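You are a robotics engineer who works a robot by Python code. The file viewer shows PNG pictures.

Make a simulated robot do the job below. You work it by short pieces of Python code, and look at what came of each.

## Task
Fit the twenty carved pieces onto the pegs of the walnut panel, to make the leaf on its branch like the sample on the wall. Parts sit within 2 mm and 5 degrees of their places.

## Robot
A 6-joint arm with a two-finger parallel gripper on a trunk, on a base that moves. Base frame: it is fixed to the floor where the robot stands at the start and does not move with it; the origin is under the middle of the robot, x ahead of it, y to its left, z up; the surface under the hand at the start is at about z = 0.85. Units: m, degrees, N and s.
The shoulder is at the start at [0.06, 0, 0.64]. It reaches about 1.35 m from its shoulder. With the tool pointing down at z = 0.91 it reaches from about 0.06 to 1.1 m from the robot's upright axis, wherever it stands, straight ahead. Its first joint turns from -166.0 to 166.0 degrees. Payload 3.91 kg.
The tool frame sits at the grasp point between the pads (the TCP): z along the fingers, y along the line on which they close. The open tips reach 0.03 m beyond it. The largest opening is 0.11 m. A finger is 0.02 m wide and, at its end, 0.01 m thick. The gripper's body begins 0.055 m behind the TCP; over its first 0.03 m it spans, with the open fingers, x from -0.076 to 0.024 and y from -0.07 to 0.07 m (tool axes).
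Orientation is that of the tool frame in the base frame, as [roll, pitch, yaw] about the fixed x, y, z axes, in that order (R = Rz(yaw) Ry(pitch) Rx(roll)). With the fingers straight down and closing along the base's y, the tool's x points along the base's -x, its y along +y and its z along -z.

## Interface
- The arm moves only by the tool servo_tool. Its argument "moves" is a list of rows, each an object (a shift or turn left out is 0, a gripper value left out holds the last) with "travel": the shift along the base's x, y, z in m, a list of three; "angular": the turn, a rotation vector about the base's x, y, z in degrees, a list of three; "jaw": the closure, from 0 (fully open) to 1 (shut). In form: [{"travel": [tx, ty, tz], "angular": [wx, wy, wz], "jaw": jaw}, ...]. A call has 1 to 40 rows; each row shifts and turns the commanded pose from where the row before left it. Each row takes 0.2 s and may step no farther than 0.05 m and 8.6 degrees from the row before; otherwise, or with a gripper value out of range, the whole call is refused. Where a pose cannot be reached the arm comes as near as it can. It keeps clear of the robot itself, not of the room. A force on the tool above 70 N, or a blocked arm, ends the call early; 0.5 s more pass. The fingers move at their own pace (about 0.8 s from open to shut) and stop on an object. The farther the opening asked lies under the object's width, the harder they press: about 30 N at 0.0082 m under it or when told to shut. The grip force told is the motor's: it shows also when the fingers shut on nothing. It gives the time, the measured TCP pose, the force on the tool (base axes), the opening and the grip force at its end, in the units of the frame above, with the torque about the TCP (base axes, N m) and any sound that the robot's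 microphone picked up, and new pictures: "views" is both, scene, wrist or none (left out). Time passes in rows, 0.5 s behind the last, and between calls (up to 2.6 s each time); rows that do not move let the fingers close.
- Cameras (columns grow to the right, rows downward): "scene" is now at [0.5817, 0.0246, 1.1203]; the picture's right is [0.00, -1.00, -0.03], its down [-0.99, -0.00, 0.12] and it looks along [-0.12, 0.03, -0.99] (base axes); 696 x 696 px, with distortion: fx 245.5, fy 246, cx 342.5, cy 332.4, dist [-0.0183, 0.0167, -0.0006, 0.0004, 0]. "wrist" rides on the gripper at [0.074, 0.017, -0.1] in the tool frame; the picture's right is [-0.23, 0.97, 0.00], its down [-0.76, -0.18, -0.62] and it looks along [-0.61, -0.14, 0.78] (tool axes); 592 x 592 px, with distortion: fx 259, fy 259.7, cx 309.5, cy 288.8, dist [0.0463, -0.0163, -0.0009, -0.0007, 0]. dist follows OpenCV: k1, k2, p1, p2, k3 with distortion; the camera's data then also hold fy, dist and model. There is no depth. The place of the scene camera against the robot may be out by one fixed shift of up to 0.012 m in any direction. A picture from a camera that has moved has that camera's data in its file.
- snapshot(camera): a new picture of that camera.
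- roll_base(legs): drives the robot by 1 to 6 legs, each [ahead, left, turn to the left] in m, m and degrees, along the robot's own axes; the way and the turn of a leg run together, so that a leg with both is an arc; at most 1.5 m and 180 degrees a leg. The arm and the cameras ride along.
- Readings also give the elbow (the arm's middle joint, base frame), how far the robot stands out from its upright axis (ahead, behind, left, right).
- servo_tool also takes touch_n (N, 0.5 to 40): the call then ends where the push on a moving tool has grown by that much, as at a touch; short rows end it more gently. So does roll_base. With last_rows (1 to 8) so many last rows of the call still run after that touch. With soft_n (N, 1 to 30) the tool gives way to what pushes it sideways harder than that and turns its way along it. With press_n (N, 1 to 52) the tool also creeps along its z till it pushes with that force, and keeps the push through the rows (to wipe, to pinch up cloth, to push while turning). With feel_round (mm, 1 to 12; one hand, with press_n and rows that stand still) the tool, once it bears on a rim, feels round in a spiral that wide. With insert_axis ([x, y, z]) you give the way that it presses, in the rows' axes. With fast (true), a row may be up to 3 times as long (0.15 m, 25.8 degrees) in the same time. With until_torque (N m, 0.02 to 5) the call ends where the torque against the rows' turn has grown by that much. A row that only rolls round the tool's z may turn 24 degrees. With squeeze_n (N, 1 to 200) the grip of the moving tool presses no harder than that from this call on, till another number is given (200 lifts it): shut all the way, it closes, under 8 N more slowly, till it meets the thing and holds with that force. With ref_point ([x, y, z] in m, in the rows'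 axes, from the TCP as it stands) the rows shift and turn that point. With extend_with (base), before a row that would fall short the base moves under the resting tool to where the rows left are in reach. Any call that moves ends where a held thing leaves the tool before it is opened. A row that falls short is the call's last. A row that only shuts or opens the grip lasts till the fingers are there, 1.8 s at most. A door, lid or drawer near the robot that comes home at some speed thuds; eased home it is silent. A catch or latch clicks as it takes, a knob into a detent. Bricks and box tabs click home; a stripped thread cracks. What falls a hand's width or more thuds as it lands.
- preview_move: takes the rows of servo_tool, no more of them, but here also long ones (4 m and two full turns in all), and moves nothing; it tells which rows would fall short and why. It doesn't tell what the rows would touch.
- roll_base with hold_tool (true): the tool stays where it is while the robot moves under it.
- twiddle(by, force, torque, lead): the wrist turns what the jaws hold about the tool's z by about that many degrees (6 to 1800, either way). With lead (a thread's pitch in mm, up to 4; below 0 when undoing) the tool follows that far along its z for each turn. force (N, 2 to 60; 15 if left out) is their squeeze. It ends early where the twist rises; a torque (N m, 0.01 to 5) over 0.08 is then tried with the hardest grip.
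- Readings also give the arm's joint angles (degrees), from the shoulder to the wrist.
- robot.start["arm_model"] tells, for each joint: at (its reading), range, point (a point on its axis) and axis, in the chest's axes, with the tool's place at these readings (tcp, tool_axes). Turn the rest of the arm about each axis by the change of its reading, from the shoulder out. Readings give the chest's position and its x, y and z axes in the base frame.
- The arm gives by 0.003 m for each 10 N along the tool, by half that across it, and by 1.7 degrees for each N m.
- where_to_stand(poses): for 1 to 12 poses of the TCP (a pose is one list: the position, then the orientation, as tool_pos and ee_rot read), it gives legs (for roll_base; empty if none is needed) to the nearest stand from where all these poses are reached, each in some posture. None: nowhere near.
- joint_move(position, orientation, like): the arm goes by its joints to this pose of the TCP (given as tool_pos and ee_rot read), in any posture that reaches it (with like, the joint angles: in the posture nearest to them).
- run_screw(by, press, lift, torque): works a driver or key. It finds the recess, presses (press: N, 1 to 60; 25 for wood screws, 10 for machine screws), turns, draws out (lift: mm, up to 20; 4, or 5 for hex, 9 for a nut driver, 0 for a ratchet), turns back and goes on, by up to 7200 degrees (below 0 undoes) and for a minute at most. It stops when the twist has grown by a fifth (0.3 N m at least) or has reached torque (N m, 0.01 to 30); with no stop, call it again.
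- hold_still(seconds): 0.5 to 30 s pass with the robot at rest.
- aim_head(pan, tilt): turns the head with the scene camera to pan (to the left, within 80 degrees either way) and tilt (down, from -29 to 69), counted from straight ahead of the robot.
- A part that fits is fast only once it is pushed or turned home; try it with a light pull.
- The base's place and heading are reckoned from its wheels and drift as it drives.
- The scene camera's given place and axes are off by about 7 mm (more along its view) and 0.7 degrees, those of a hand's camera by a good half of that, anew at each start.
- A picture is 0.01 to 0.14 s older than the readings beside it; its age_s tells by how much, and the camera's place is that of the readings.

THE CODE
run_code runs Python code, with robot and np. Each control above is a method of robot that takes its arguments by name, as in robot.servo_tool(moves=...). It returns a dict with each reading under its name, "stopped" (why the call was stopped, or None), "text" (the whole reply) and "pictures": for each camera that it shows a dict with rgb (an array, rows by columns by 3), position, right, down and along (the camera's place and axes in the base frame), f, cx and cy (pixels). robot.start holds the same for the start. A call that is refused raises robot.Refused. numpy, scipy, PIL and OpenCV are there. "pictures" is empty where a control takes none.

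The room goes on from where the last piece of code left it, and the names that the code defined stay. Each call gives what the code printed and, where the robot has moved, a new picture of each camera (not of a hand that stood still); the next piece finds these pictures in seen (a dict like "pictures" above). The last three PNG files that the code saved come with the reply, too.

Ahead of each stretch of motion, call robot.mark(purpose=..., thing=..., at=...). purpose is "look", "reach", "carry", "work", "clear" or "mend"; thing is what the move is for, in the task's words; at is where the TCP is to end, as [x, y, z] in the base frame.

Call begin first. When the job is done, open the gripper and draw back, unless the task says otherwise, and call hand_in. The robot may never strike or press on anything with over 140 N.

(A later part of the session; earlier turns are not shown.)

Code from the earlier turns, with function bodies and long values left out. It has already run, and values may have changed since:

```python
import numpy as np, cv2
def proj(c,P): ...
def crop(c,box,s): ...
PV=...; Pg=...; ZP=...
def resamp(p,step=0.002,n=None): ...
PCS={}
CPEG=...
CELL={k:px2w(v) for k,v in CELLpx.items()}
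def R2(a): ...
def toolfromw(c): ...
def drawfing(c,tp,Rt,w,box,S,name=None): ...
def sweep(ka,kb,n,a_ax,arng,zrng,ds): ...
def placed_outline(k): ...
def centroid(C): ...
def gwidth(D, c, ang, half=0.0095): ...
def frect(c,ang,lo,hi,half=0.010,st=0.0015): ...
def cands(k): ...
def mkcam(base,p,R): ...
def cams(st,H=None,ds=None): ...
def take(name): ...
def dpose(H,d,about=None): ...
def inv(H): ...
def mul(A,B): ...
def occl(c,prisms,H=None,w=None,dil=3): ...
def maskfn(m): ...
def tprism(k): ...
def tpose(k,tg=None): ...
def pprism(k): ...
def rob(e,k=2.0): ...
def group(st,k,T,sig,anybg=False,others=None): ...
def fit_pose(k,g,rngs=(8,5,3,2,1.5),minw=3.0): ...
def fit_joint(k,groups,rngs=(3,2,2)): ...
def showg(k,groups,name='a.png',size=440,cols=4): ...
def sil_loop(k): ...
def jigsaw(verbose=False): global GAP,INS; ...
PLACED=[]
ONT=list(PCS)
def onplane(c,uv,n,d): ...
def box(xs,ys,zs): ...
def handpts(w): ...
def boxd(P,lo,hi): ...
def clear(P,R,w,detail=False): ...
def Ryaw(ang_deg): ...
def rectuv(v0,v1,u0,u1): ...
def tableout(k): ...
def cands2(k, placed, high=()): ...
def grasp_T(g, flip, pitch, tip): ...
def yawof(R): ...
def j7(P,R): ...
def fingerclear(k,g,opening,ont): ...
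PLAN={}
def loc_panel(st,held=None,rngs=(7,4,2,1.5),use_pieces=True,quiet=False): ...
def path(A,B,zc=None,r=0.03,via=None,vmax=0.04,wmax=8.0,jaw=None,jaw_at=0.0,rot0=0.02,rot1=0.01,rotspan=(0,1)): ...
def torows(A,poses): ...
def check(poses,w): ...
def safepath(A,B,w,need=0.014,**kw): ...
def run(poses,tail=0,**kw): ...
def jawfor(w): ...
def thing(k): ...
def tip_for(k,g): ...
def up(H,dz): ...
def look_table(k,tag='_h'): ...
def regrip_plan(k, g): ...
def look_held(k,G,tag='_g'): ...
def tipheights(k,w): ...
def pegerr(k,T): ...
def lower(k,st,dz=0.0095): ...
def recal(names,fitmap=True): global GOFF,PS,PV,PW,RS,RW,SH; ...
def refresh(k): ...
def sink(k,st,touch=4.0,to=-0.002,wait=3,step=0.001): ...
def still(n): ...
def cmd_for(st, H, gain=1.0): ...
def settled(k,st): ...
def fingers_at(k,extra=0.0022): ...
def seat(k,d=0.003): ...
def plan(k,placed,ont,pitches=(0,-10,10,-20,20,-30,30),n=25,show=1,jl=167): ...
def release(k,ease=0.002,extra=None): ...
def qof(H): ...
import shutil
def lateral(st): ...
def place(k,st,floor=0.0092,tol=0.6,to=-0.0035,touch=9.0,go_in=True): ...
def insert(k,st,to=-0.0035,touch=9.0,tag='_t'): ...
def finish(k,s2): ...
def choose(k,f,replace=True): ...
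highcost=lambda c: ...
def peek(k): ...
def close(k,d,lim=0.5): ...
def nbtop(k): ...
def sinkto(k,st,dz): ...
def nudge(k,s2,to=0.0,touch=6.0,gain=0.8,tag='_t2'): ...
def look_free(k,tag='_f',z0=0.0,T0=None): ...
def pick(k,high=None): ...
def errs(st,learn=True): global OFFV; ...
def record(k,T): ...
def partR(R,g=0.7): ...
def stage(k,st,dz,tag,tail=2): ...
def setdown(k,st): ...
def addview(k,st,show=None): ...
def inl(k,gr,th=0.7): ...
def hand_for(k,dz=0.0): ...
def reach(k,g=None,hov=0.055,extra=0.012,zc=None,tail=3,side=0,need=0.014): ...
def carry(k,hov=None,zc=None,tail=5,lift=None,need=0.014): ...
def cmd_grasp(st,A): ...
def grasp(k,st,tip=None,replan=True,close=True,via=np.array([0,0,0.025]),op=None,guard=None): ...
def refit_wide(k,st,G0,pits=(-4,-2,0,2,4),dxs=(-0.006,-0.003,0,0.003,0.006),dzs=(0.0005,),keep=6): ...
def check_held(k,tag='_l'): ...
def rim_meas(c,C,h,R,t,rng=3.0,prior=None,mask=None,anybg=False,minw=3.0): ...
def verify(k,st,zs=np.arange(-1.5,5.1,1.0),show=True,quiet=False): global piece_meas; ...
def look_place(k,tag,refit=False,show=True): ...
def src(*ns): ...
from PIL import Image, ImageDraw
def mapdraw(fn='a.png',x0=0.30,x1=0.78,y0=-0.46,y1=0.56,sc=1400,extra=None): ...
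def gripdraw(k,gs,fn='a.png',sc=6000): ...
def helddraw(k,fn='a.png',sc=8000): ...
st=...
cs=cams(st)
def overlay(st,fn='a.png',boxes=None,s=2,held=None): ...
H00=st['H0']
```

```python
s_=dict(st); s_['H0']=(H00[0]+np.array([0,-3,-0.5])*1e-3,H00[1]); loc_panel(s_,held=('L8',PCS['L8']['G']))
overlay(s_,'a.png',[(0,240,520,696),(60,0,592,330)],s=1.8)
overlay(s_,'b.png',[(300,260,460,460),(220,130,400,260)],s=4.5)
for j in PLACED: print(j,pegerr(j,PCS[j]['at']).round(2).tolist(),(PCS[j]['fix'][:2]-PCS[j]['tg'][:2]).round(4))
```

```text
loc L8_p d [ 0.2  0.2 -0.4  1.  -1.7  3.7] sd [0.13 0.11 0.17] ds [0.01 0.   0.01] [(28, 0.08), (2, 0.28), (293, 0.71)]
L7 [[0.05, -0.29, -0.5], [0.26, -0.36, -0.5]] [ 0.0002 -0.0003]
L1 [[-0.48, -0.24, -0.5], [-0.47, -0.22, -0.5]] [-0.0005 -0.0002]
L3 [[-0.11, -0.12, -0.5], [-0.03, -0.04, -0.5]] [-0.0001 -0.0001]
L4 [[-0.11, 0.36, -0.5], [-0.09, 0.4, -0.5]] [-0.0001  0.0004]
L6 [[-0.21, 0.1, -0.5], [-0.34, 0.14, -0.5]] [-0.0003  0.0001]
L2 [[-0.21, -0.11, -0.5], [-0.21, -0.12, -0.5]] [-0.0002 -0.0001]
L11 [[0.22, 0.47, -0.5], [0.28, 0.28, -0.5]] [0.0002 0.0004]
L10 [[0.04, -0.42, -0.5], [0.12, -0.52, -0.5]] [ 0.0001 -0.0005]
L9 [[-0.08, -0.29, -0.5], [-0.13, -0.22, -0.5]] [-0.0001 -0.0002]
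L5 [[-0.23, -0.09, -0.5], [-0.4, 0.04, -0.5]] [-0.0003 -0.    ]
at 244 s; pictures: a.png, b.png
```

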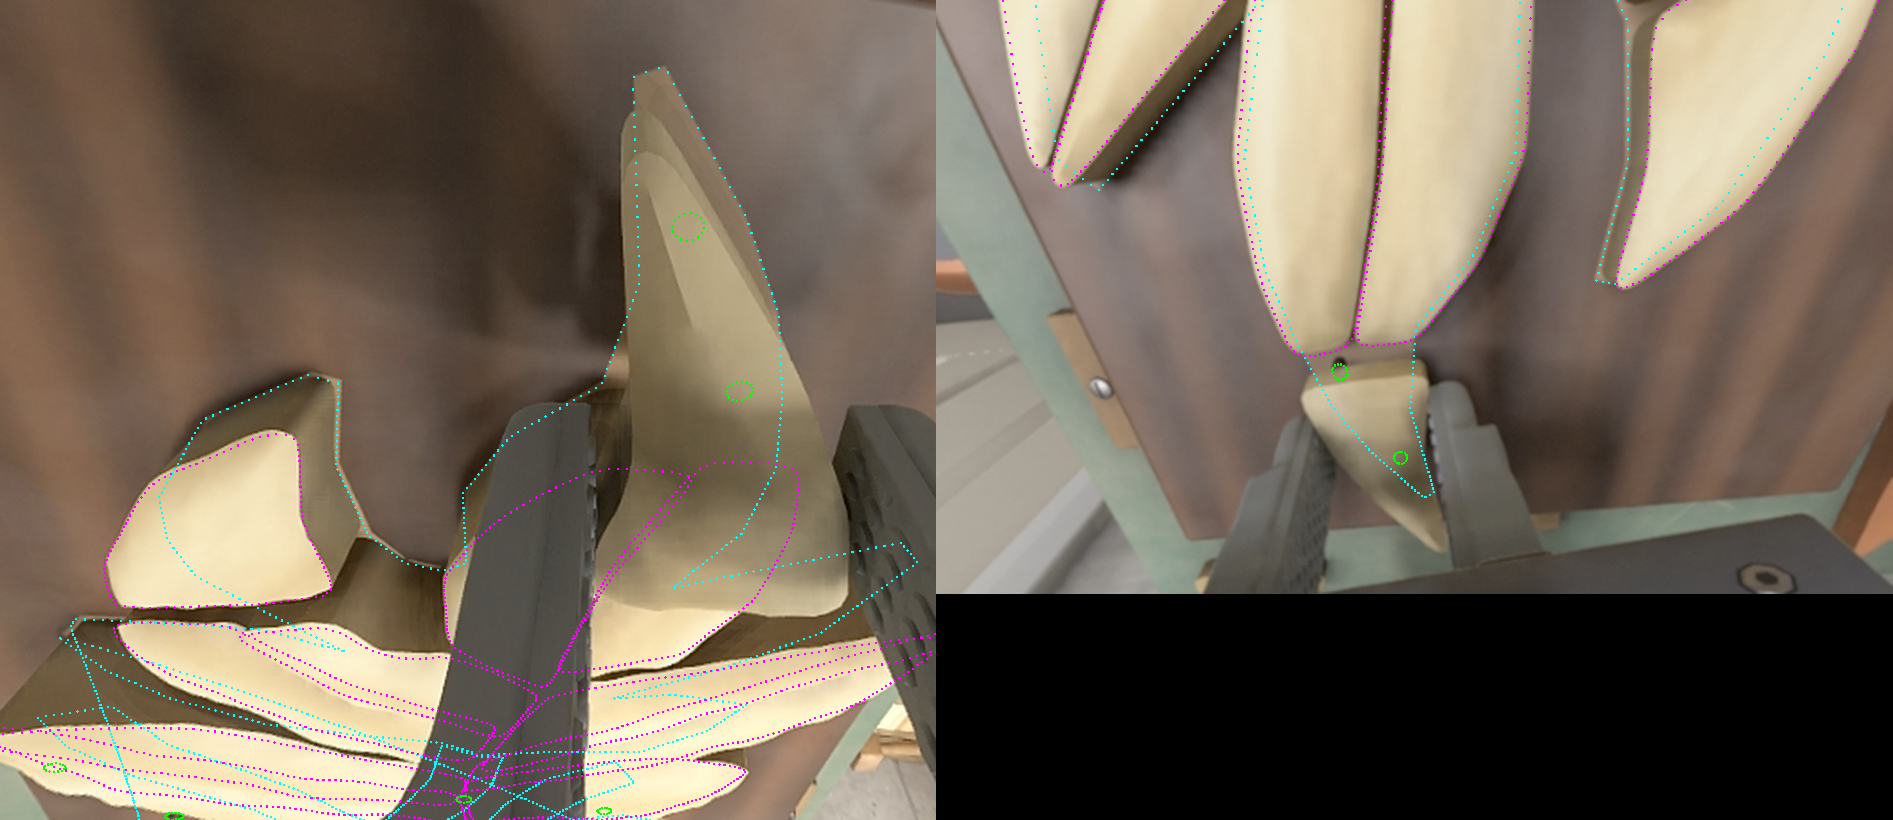

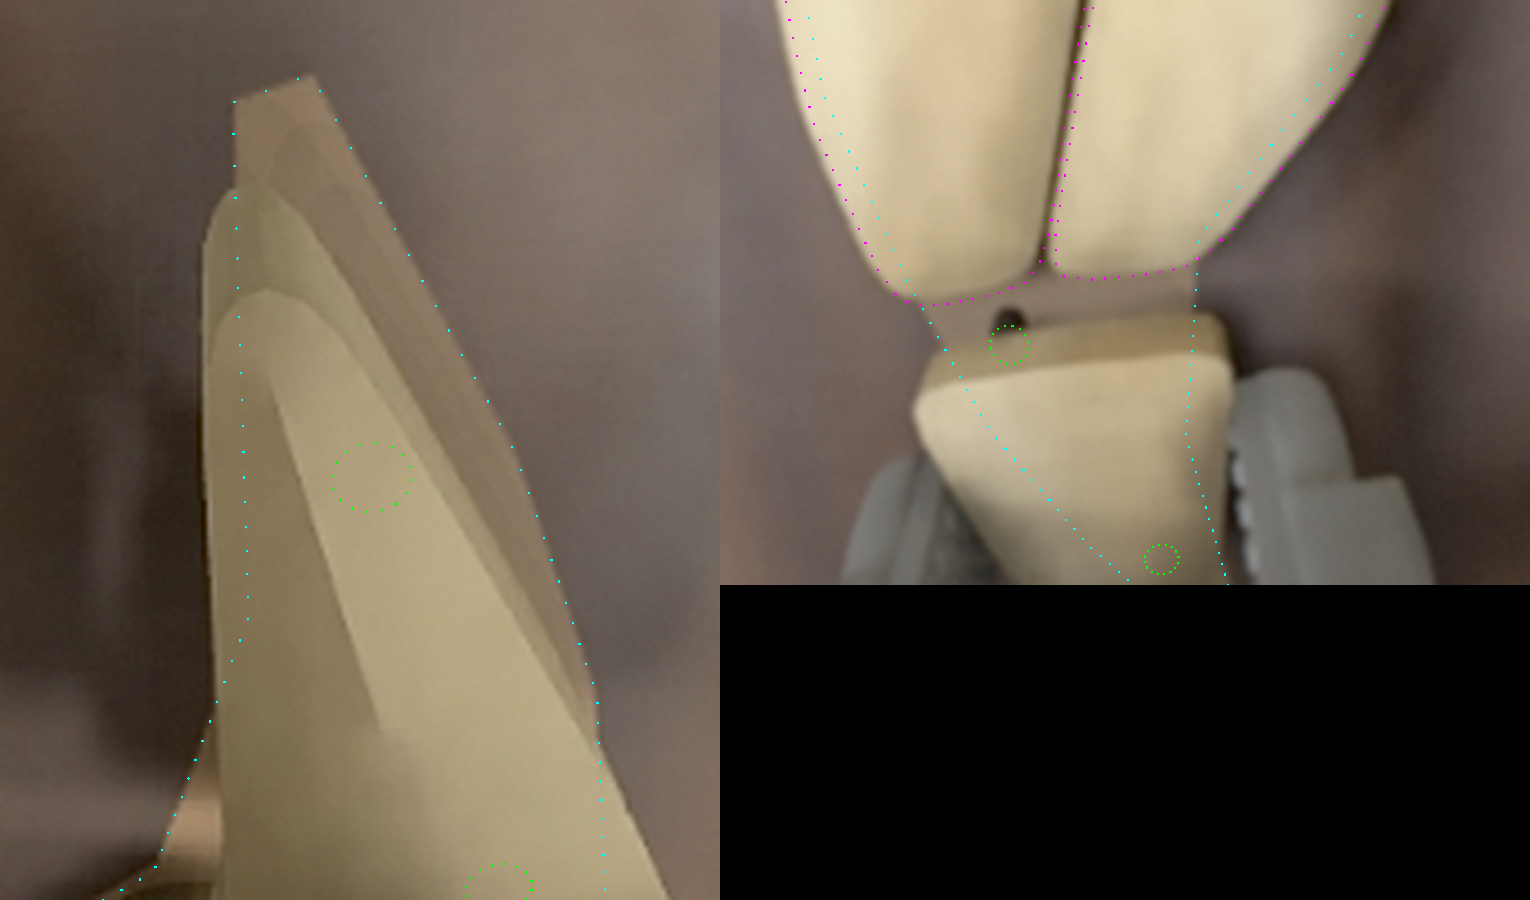

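```python
_loc=loc_panel
LOCD=np.array([0,-0.0025,-0.0004])
def loc_panel(st,held=None,rngs=(7,4,2,1.5),use_pieces=True,quiet=False):
    global LOCD
    H0=st['H0']; P=H0[0]+LOCD
    try:
        for i in range(2):
            st['H0']=(P,H0[1]); _loc(st,held,rngs,use_pieces,quiet=(quiet or i==0)); P=st['H'][0].copy()
    finally: st['H0']=H0
    if not quiet: print('   hand-read',((P-H0[0])*1e3).round(2))
    LOCD=0.5*LOCD+0.5*(P-H0[0])
st=look_place('L8','_p2',True); 
s2=setdown('L8',st)
overlay(s2,'b.png',[(260,220,460,460),(220,130,400,260)],s=4)
```

```text
loc L8_p2 d [-0.  -0.  -0.   1.1 -1.2  3.5] sd [0.13 0.12 0.18] ds [0.01 0.01 0.01] [(28, 0.08), (2, 0.37), (290, 0.68)]
   hand-read [ 0.19 -2.77 -0.95]
 in hand moved [ 0.09 -0.08 -0.05] [-0.1 -0.   0. ] [0.26, 0.31] | holes off pegs [[3.05, -1.19, 22.01], [3.12, -1.16, 22.11]]
loc L8_q d [ 0.   0.   0.   1.2 -2.9  4.9] sd [0.11 0.11 0.17] ds [-0.01  0.02  0.  ] [(30, 0.13), (277, 0.68)]
   hand-read [ 0.08 -2.62 -0.77]
 in hand moved [ 0.04 -0.02  0.02] [-0. -0. -0.] [0.2, 0.34] | holes off pegs [[0.36, 0.46, 18.09], [0.47, 0.5, 18.19]]
loc L8_r d [-0.   0.  -0.  -0.7 -1.5  5.2] sd [0.1  0.11 0.18] ds [-0.02  0.02  0.01] [(21, 0.16), (231, 0.75)]
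   hand-read [ 0.02 -1.99 -0.85]
 in hand moved [0.01 0.07 0.03] [ 0.2  0.  -0. ] [0.25, 0.38] | holes off pegs [[0.18, -0.76, 8.42], [0.3, -0.71, 8.59]]
t 249.0 F [-0.7, -3.2, 6.7] T [0.02, 0.01, -0.04]  
loc L8_t d [-0.1  0.8  0.4 -2.7  5.5 -2.4] sd [0.12 0.12 0.17] ds [-0.    0.03 -0.02] [(1, 1.1), (222, 0.7)]
   hand-read [ 0.3  -1.34 -0.54]
110 [0.39, 0.25] shift (tool) [ 1.1  0.4 -1.2] turn (tool) [-1.  -1.7 -0.3]
94 [0.3, 0.45] shift (tool) [ 2.2  0.5 -0.3] turn (tool) [-1.2  1.5 -0.4]
83 [0.35, 0.63] shift (tool) [-0.7  0.  -0.7] turn (tool) [2.7 1.6 0.3]
 in hand moved [0.22 0.76 1.19] [-2.5 -0.3  0.3] [0.31, 0.23] | holes off pegs [[0.12, -0.19, -0.89], [0.13, -0.16, 0.42]]
 piece itself: [[0.12, -0.19, -0.89], [0.13, -0.16, 0.42]] tilt [0.4 2.3]
at 249 s; pictures: scene, wrist, a.png, b.png
```

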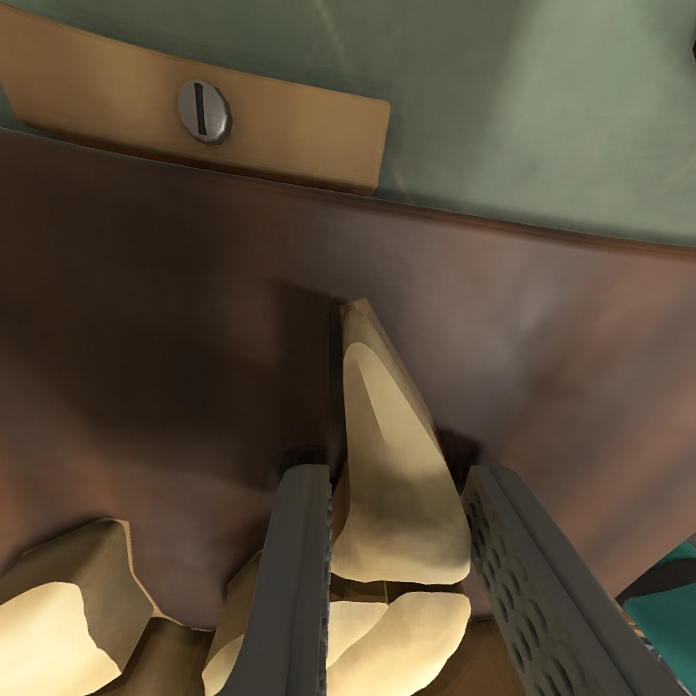

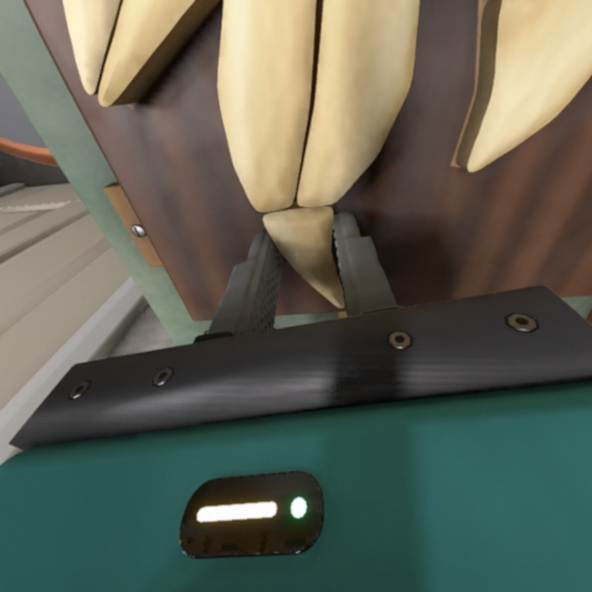

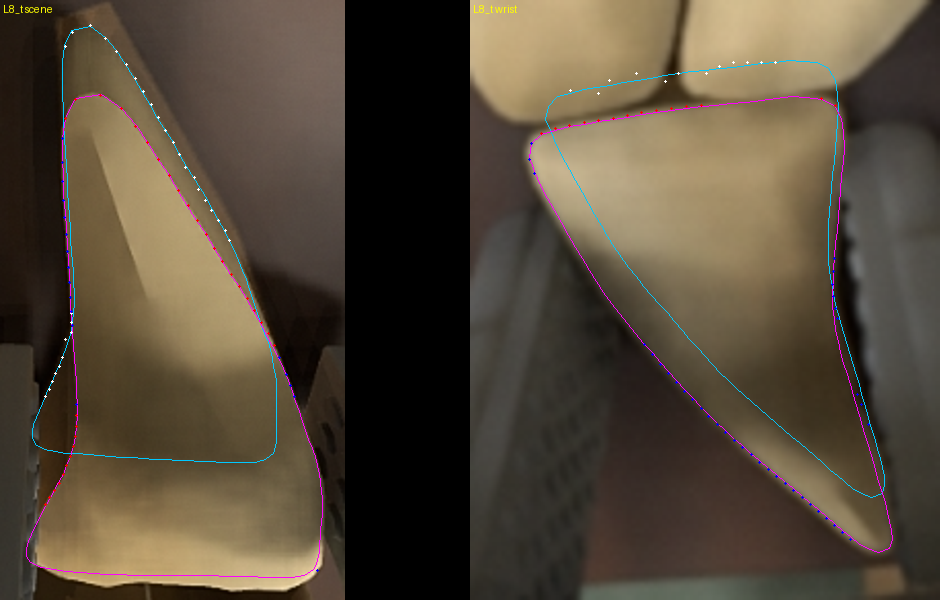

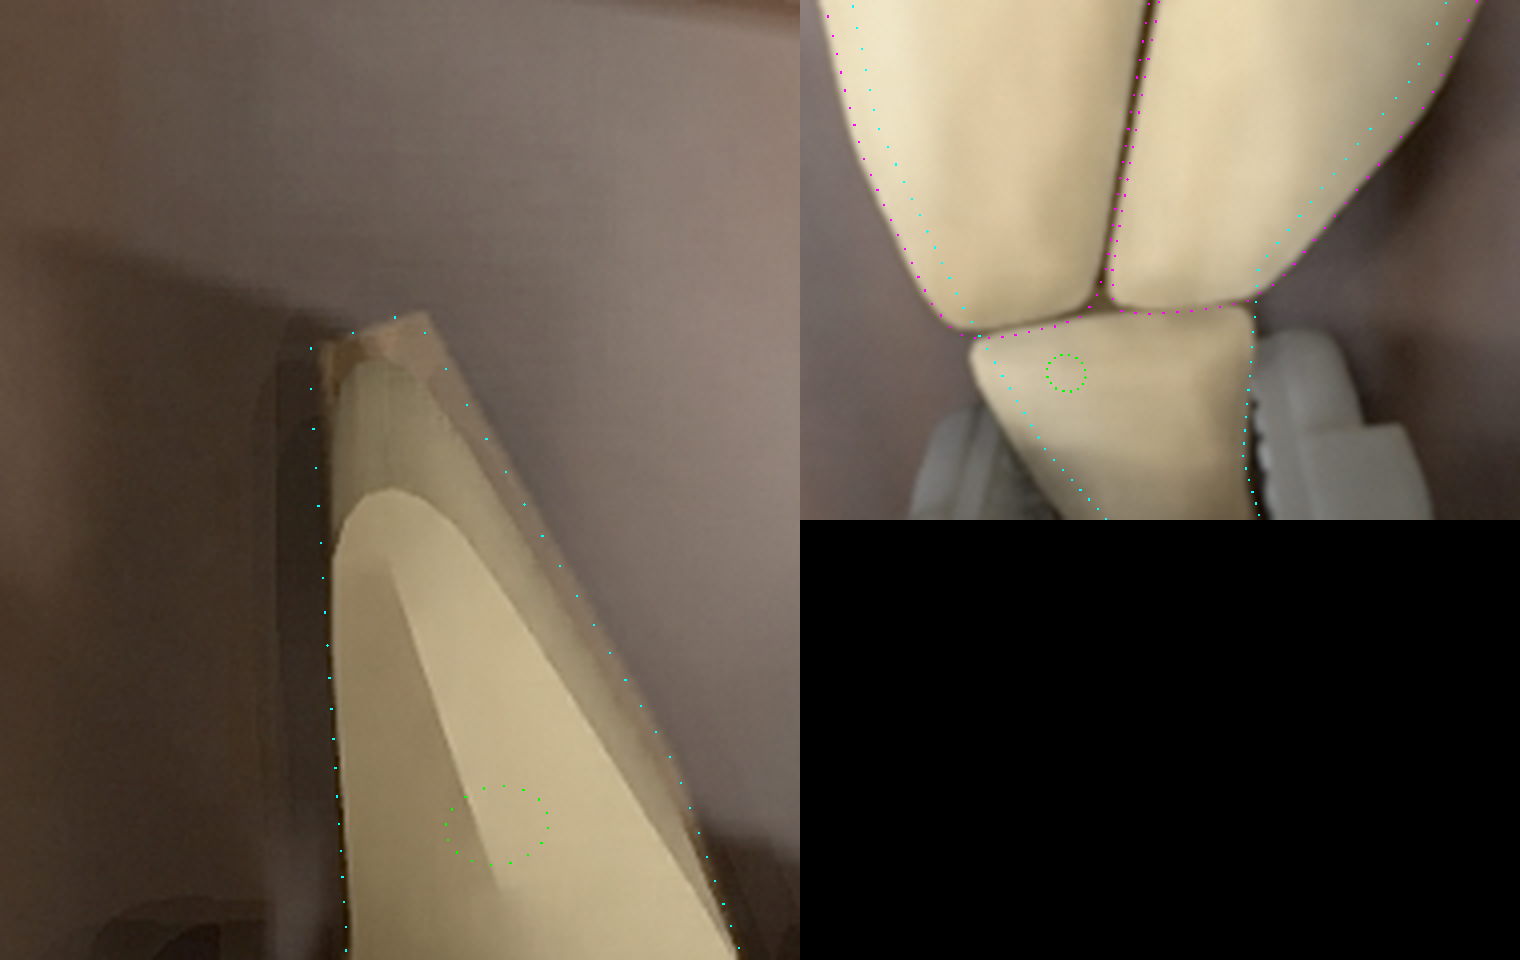

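```python
release('L8')
sf=look_free('L8'); gr,own=verify('L8',sf)
overlay(sf,'b.png',[(260,220,460,460),(220,130,400,260)],s=4)
```

```text
finger room: peg 9 196.0 mm {}
t 249.7 pos [0.4375, -0.3012, 0.903] rot [-179.5, -0.9, 93.0] F [0.7, -0.3, -0.5] T [-0.03, -0.04, -0.01] w 0.0385 g 0.0 stop None
 from 0.0 -> [[-0.07, 0.25, -1.68], [-0.19, 0.2, -1.34]] tilt [-0.7  0.3] inliers 162 [0.26, 0.28]
 from 0.004 -> [[-0.25, 0.61, -0.75], [-0.4, 0.55, -1.32]] tilt [ 0.2 -0.8] inliers 146 [0.33, 0.34]
[(-1.5, 145), (-0.5, 149), (0.5, 149), (1.5, 143), (2.5, 103), (3.5, 44), (4.5, 37)]
L8 holes [[-0.24, 0.35, -1.37], [-0.35, 0.31, -1.38]] tilt [ 0. -0.] [0.23, 0.24] 147
at 250 s; pictures: scene, wrist, a.png, b.png
```

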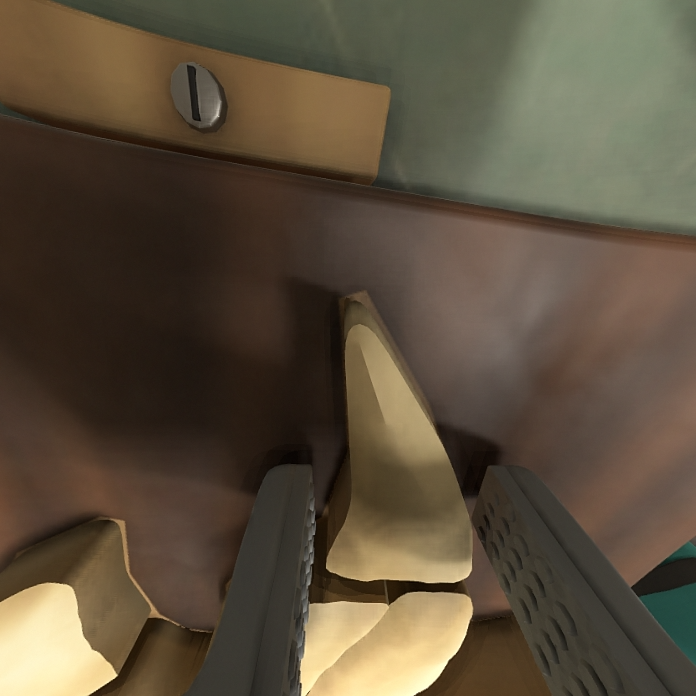

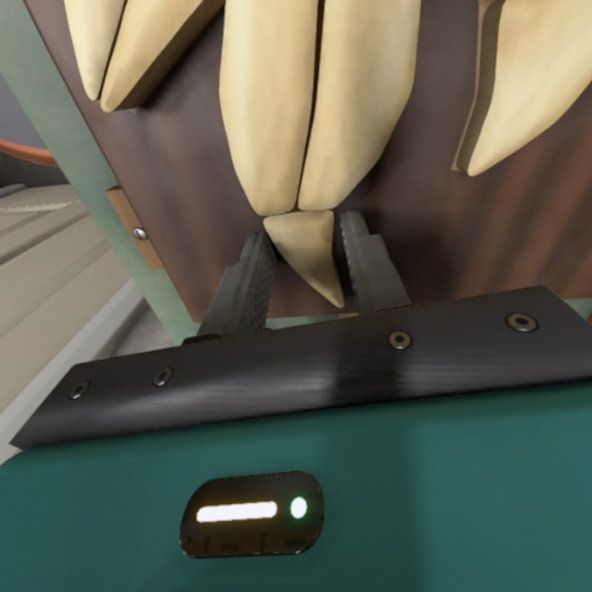

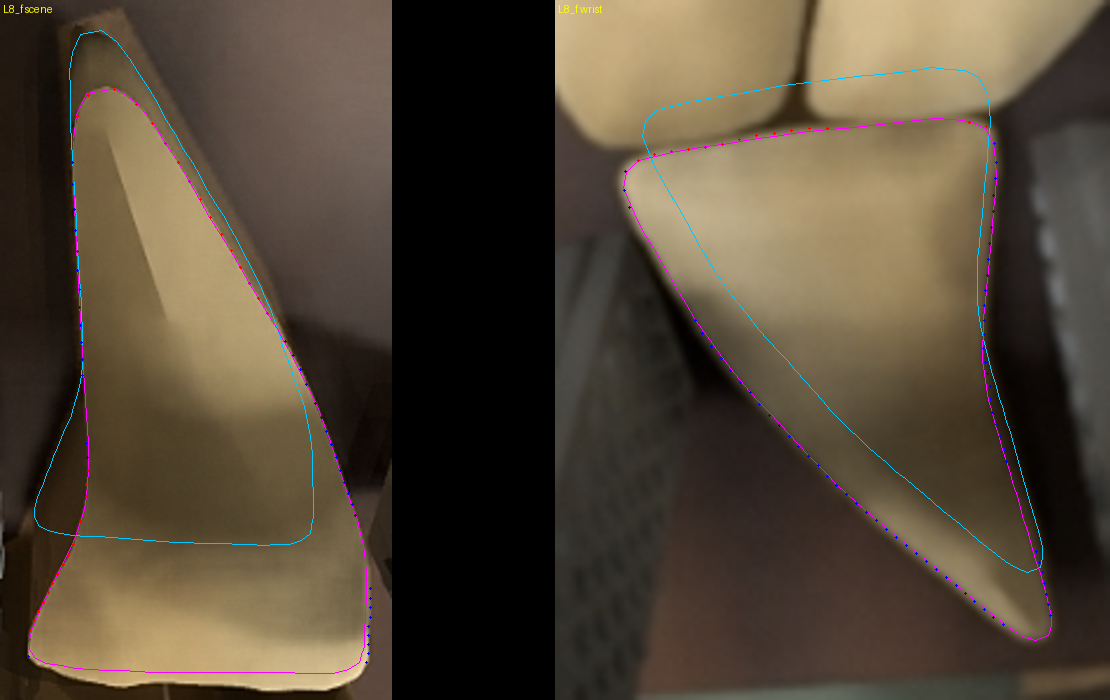

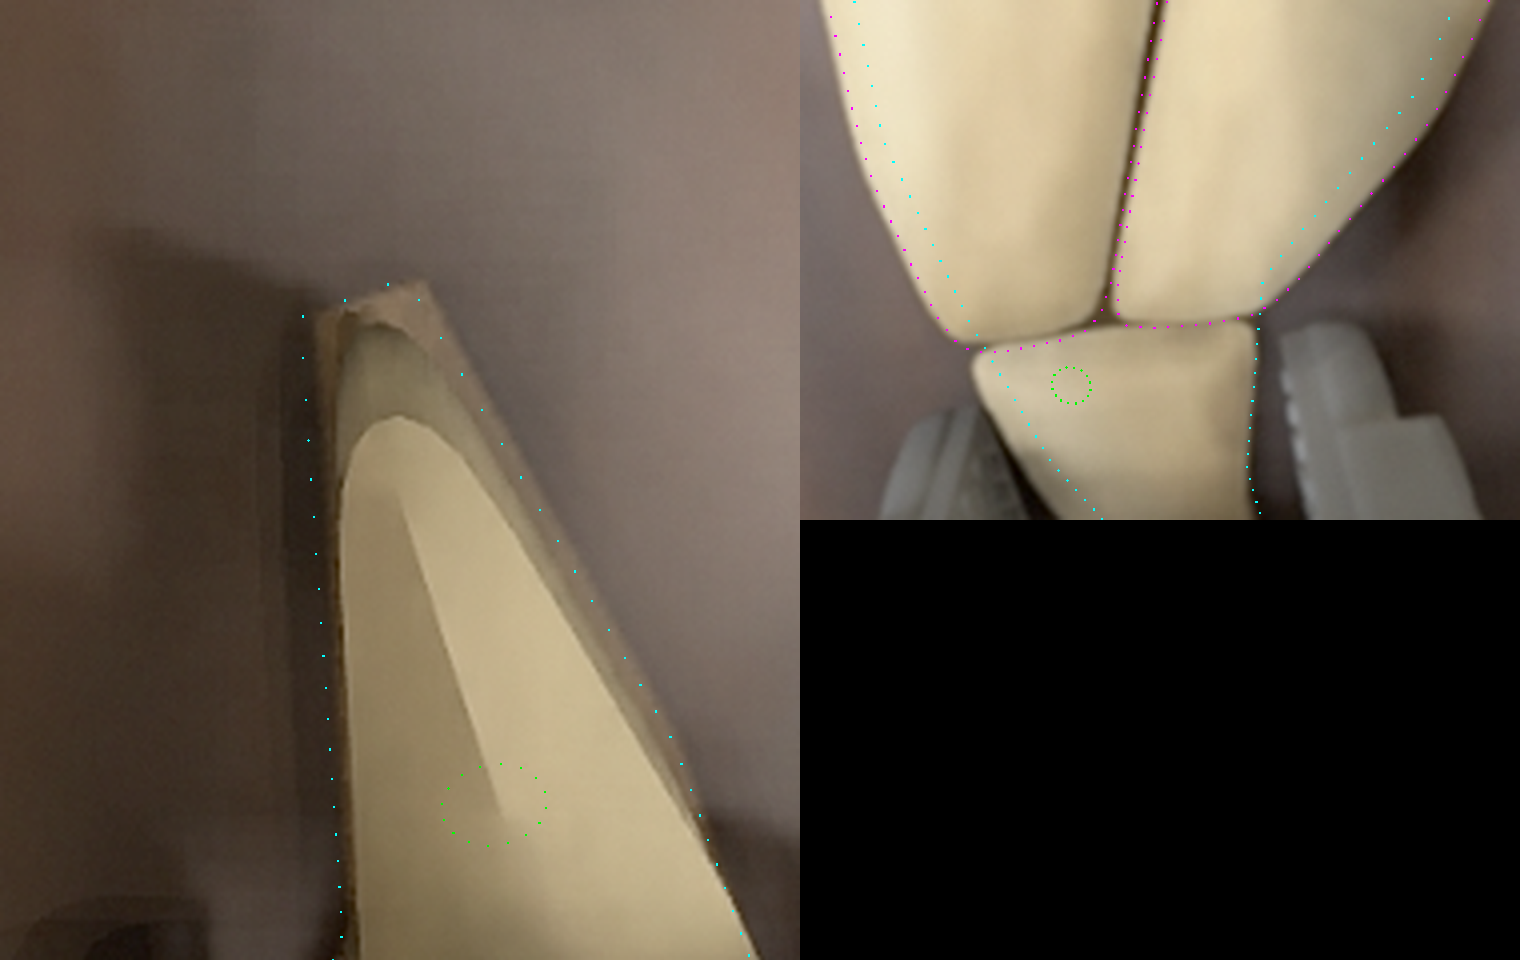

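```python
T=gr['T']; T=(0.5*(T[0]+tpose('L8')[0]),T[1]); record('L8',T)
PLAN['B2']=plan('B2',PLACED,ONT,pitches=(0,),show=8,jl=167)
gripdraw('B2',[plan.all[0],plan.all[3],plan.all[6]])
```

```text
B2 tot 1.8 ang 106 w 45 s 0 ov 5 span 18 wedge 0.00 peg -5.5 nb {} | pitch 0 yaw 48>-163 j7 -17>159 (0.041, 'bench') (0.041, 'bench') fc 47
B2 tot 1.8 ang 108 w 45 s 0 ov 5 span 18 wedge 0.00 peg -6.4 nb {} | pitch 0 yaw 49>-161 j7 -18>157 (0.041, 'bench') (0.041, 'bench') fc 47
B2 tot 1.8 ang 106 w 45 s -7 ov 3 span 13 wedge 0.03 peg 2.0 nb {} | pitch 0 yaw 48>-163 j7 -16>158 (0.041, 'bench') (0.041, 'bench') fc 46
B2 tot 1.8 ang 106 w 45 s 2 ov 5 span 18 wedge 0.00 peg -6.6 nb {} | pitch 0 yaw 48>-163 j7 -17>159 (0.041, 'bench') (0.041, 'bench') fc 47
B2 tot 1.8 ang 108 w 45 s -1 ov 5 span 18 wedge 0.00 peg -4.9 nb {} | pitch 0 yaw 49>-161 j7 -18>157 (0.041, 'bench') (0.041, 'bench') fc 47
B2 tot 1.8 ang 108 w 45 s 2 ov 5 span 18 wedge 0.00 peg -6.4 nb {} | pitch 0 yaw 49>-161 j7 -18>157 (0.041, 'bench') (0.041, 'bench') fc 47
B2 tot 1.8 ang 106 w 45 s -1 ov 5 span 17 wedge 0.00 peg -4.0 nb {} | pitch 0 yaw 48>-163 j7 -16>158 (0.041, 'bench') (0.041, 'bench') fc 47
B2 tot 1.8 ang 108 w 45 s -9 ov 2 span 14 wedge 0.00 peg 2.6 nb {} | pitch 0 yaw 49>-161 j7 -18>157 (0.041, 'bench') (0.041, 'bench') fc 47
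at 250 s; pictures: a.png
```

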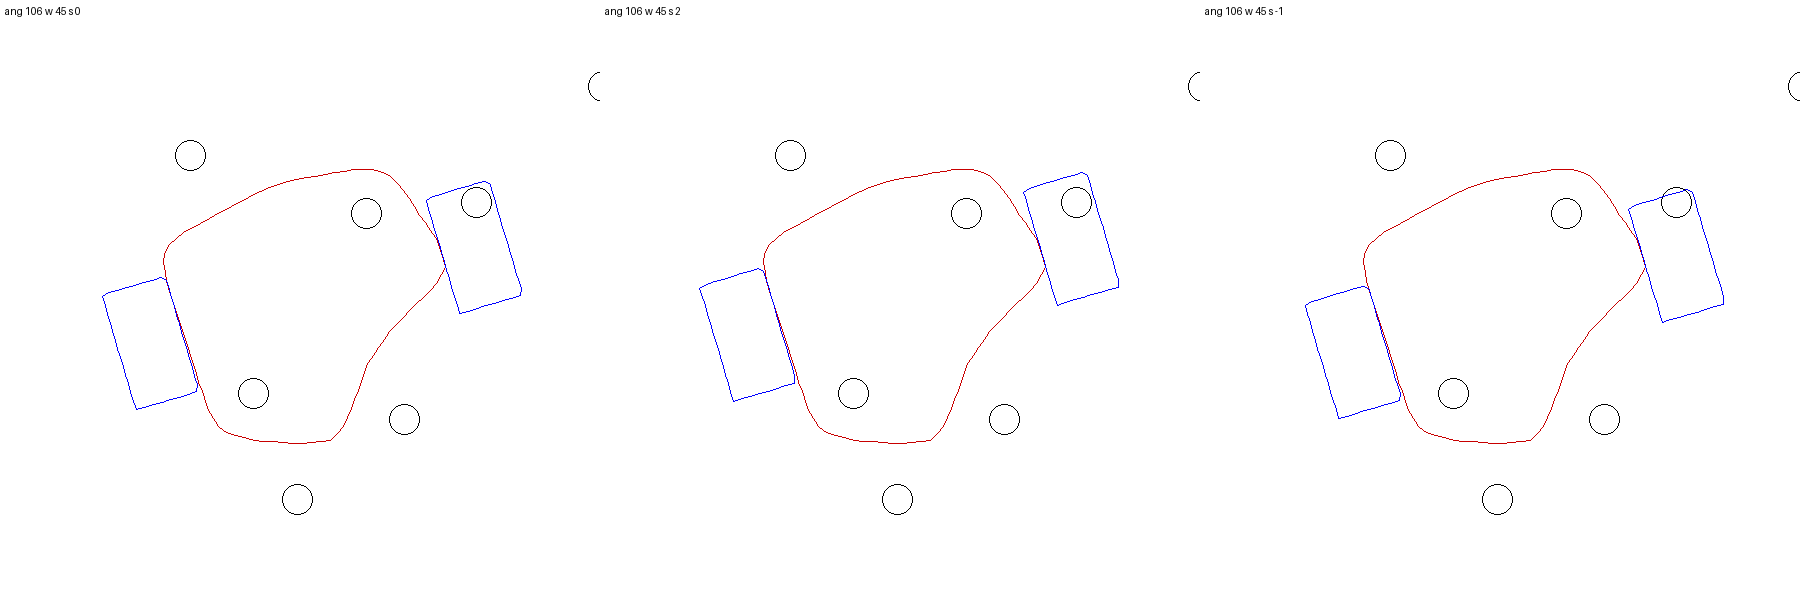

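```python
g=PLAN['B2']; print(tip_for('B2',g)); print([(round(x['ya']),round(x['yb']),round(x['ja']),round(x['jb']),round(x['tot'],1)) for x in plan.all if x['flip']!=g['flip']][:3])
st=reach('B2'); errs(st)
```

```text
0.0082
[(-130, 18, 161, -22, np.float64(1.9)), (-132, 17, 163, -21, np.float64(1.9)), (-130, 18, 161, -22, np.float64(1.9))]
reach B2 20 rows (0.019, 'side') 49
seen off by [ 1.1  0.5 -0.5] [0.27 0.32 0.38] [0.51, 0.17] [123, 116]
shape res 0.12 h [17.5 18.  18.9]
B2 moved [-0.04 -0.05 -0.22] sd [0.05 0.04 0.26] res 0.04 h 18.0
inset 0.88 gap 1.60
   H-cmd [-3.6 -3.6 -0.2] OFFV [-2.4 -3.7  0.1]
at 255 s; pictures: scene, wrist, a.png
```

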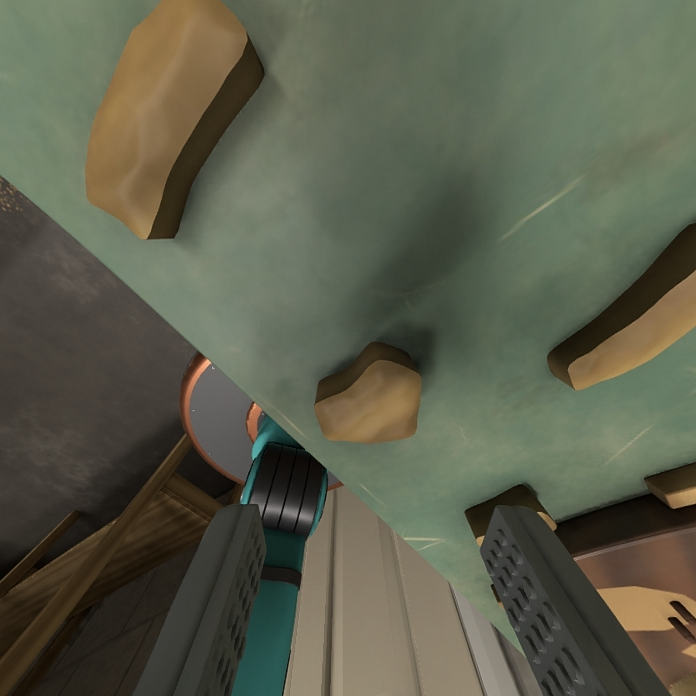

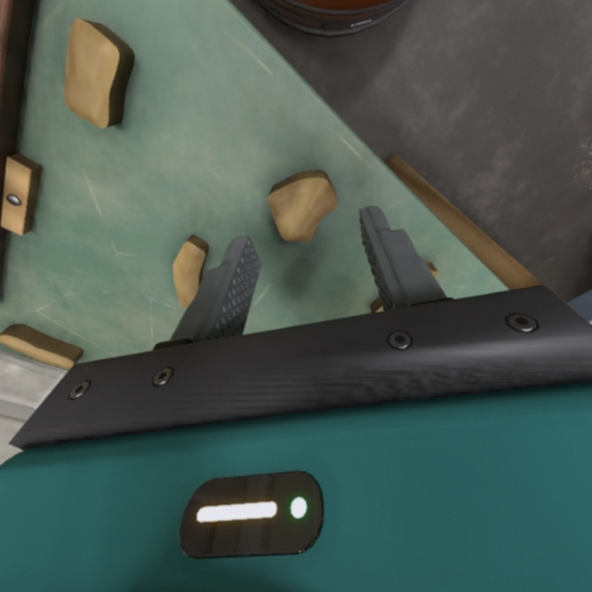

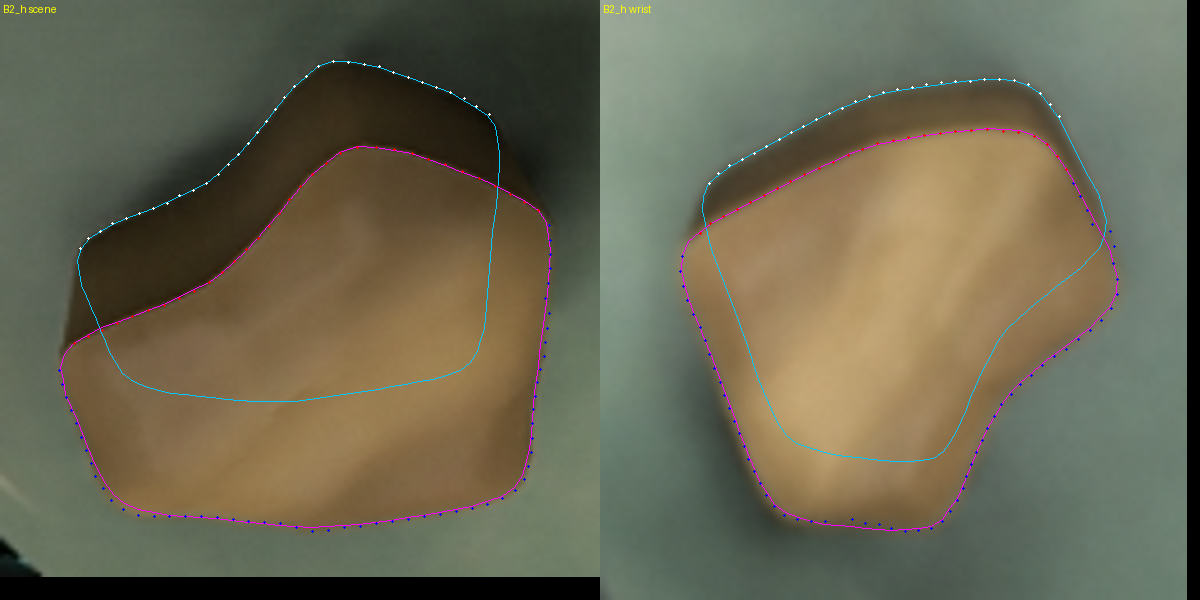

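```python
stB2h=st
st=grasp('B2',st); shutil.copy('a.png','b.png'); helddraw('B2','c.png')
```

```text
grip w 45.3 s 0 ov 4 span 18 wedge 0.00 peg -5.5 {} fc 47.0
clear (0.045, 'bench')
t 257.1 pos [0.4006, 0.2029, 0.888] rot [179.8, -0.3, -131.5] F [0.4, 0.2, 0.9] T [0.0, 0.03, 0.01] w 0.0452 g 30.0 stop None
B2 moved [-0.01 -0.03 -0.04] sd [0.05 0.04 0.25] res 0.04 h 17.9
inset 0.88 gap 1.60
in hand: off plan [ 0.2 -0.6 -0.5] [ 0.12 -0.14  0.6 ] z 0.8505 tilt [0.09 0.01] [0.33, 0.18] [62, 96] res 0.12
fingertips over the bottom (mm) [7.7 7.7 7.6 7.6] h 17.9
finger room: peg 3 -5.5 mm {}
   H-cmd [-2.4 -3.8 -0.1] OFFV [-2.4 -3.7  0. ]
contacts x [-0.0007  0.0213  0.0294] [ 0.0073 -0.024   0.0293] w 0.0452 [-0.0005 -0.0008 -0.0003]
at 257 s; pictures: scene, wrist, a.png, b.png, c.png
```

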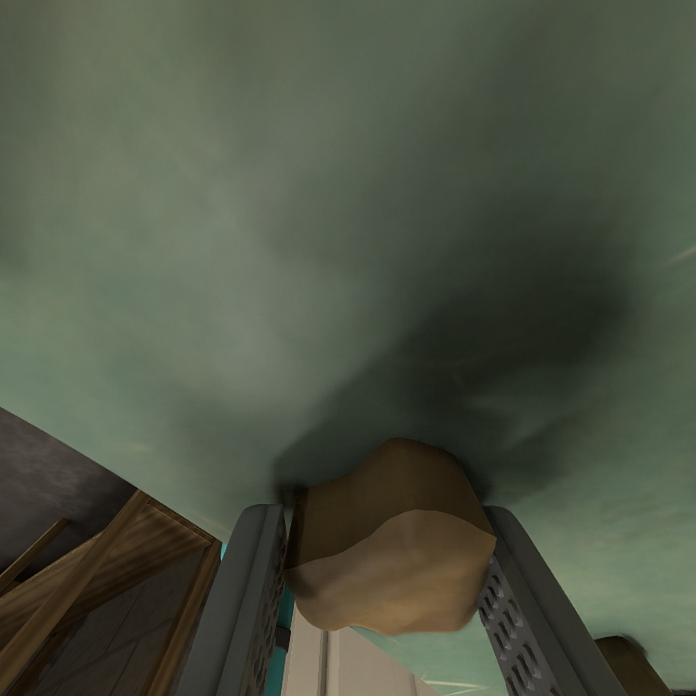

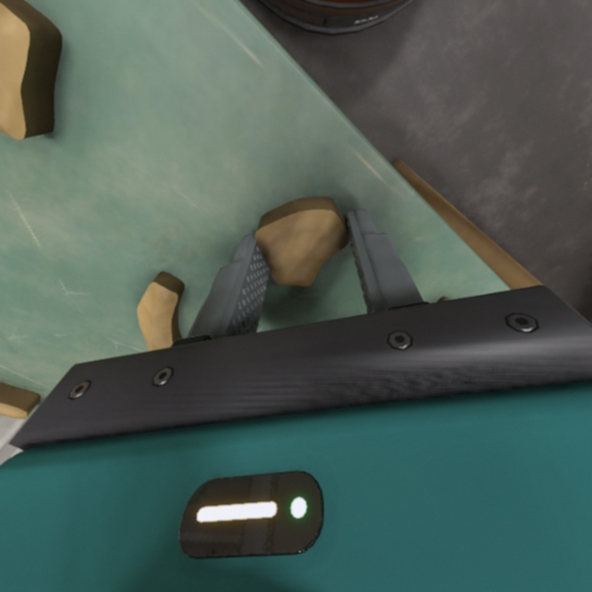

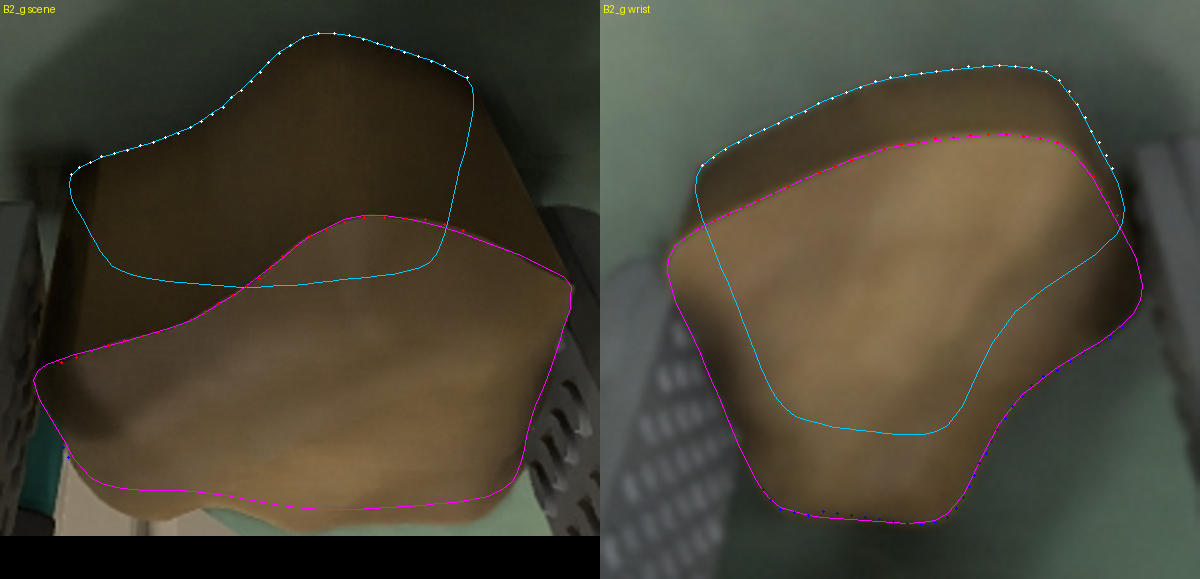

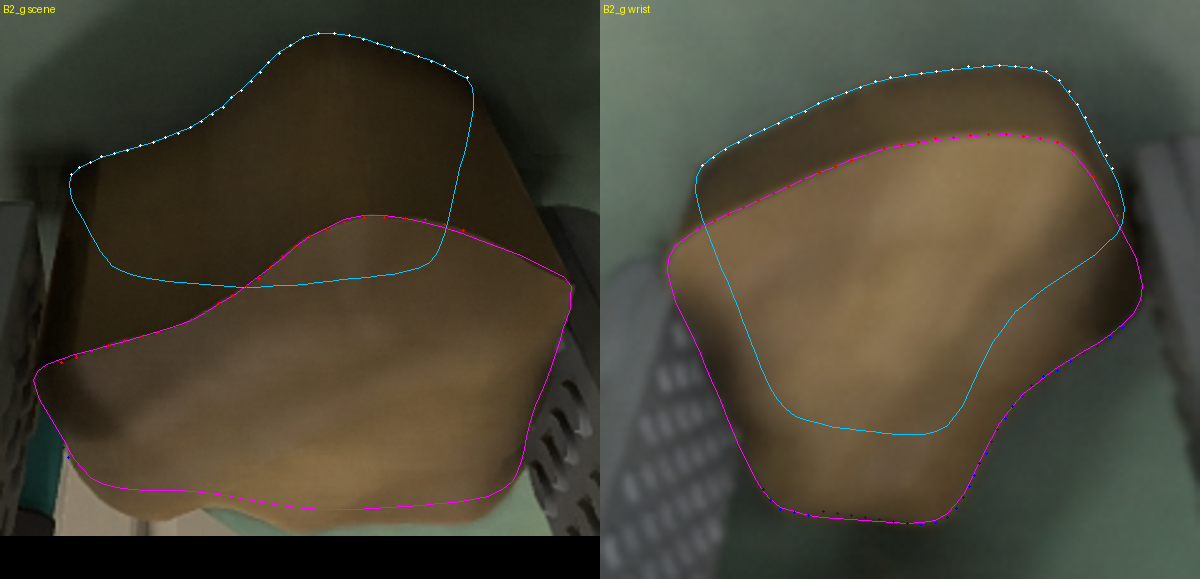

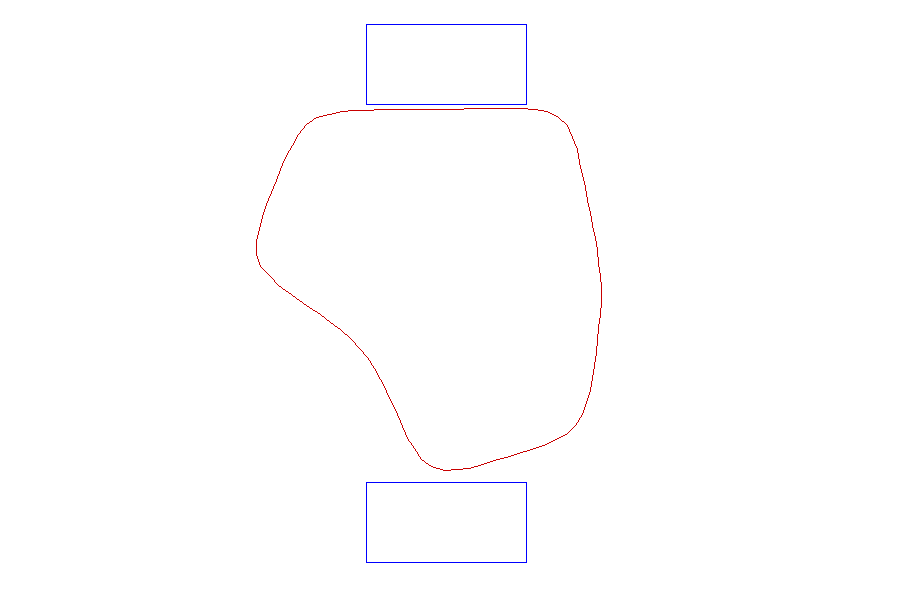

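```python
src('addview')
for j in('B5','B3','B7'):
    print(j,len(PCS[j]['groups']),[ [c[0]['cam'] for c in gr['cams']] for gr in PCS[j]['groups']][:4])
    try: addview(j,stB2h); shutil.copy('a.png',{'B5':'b.png','B3':'c.png','B7':'d.png'}[j])
    except Exception as e: print(j,'fail',repr(e))
```

```text
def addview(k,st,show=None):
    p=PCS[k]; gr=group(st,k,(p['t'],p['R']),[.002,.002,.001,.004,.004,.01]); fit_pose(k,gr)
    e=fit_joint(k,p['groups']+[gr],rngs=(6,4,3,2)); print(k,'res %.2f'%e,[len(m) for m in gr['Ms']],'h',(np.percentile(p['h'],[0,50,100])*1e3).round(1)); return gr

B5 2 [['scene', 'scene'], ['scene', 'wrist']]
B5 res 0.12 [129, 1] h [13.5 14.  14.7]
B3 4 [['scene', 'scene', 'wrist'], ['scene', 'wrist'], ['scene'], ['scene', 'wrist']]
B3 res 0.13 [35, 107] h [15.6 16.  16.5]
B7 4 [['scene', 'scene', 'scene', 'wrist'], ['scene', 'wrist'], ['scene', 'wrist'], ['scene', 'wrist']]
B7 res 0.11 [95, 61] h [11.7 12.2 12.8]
at 257 s; pictures: b.png, c.png, d.png
```

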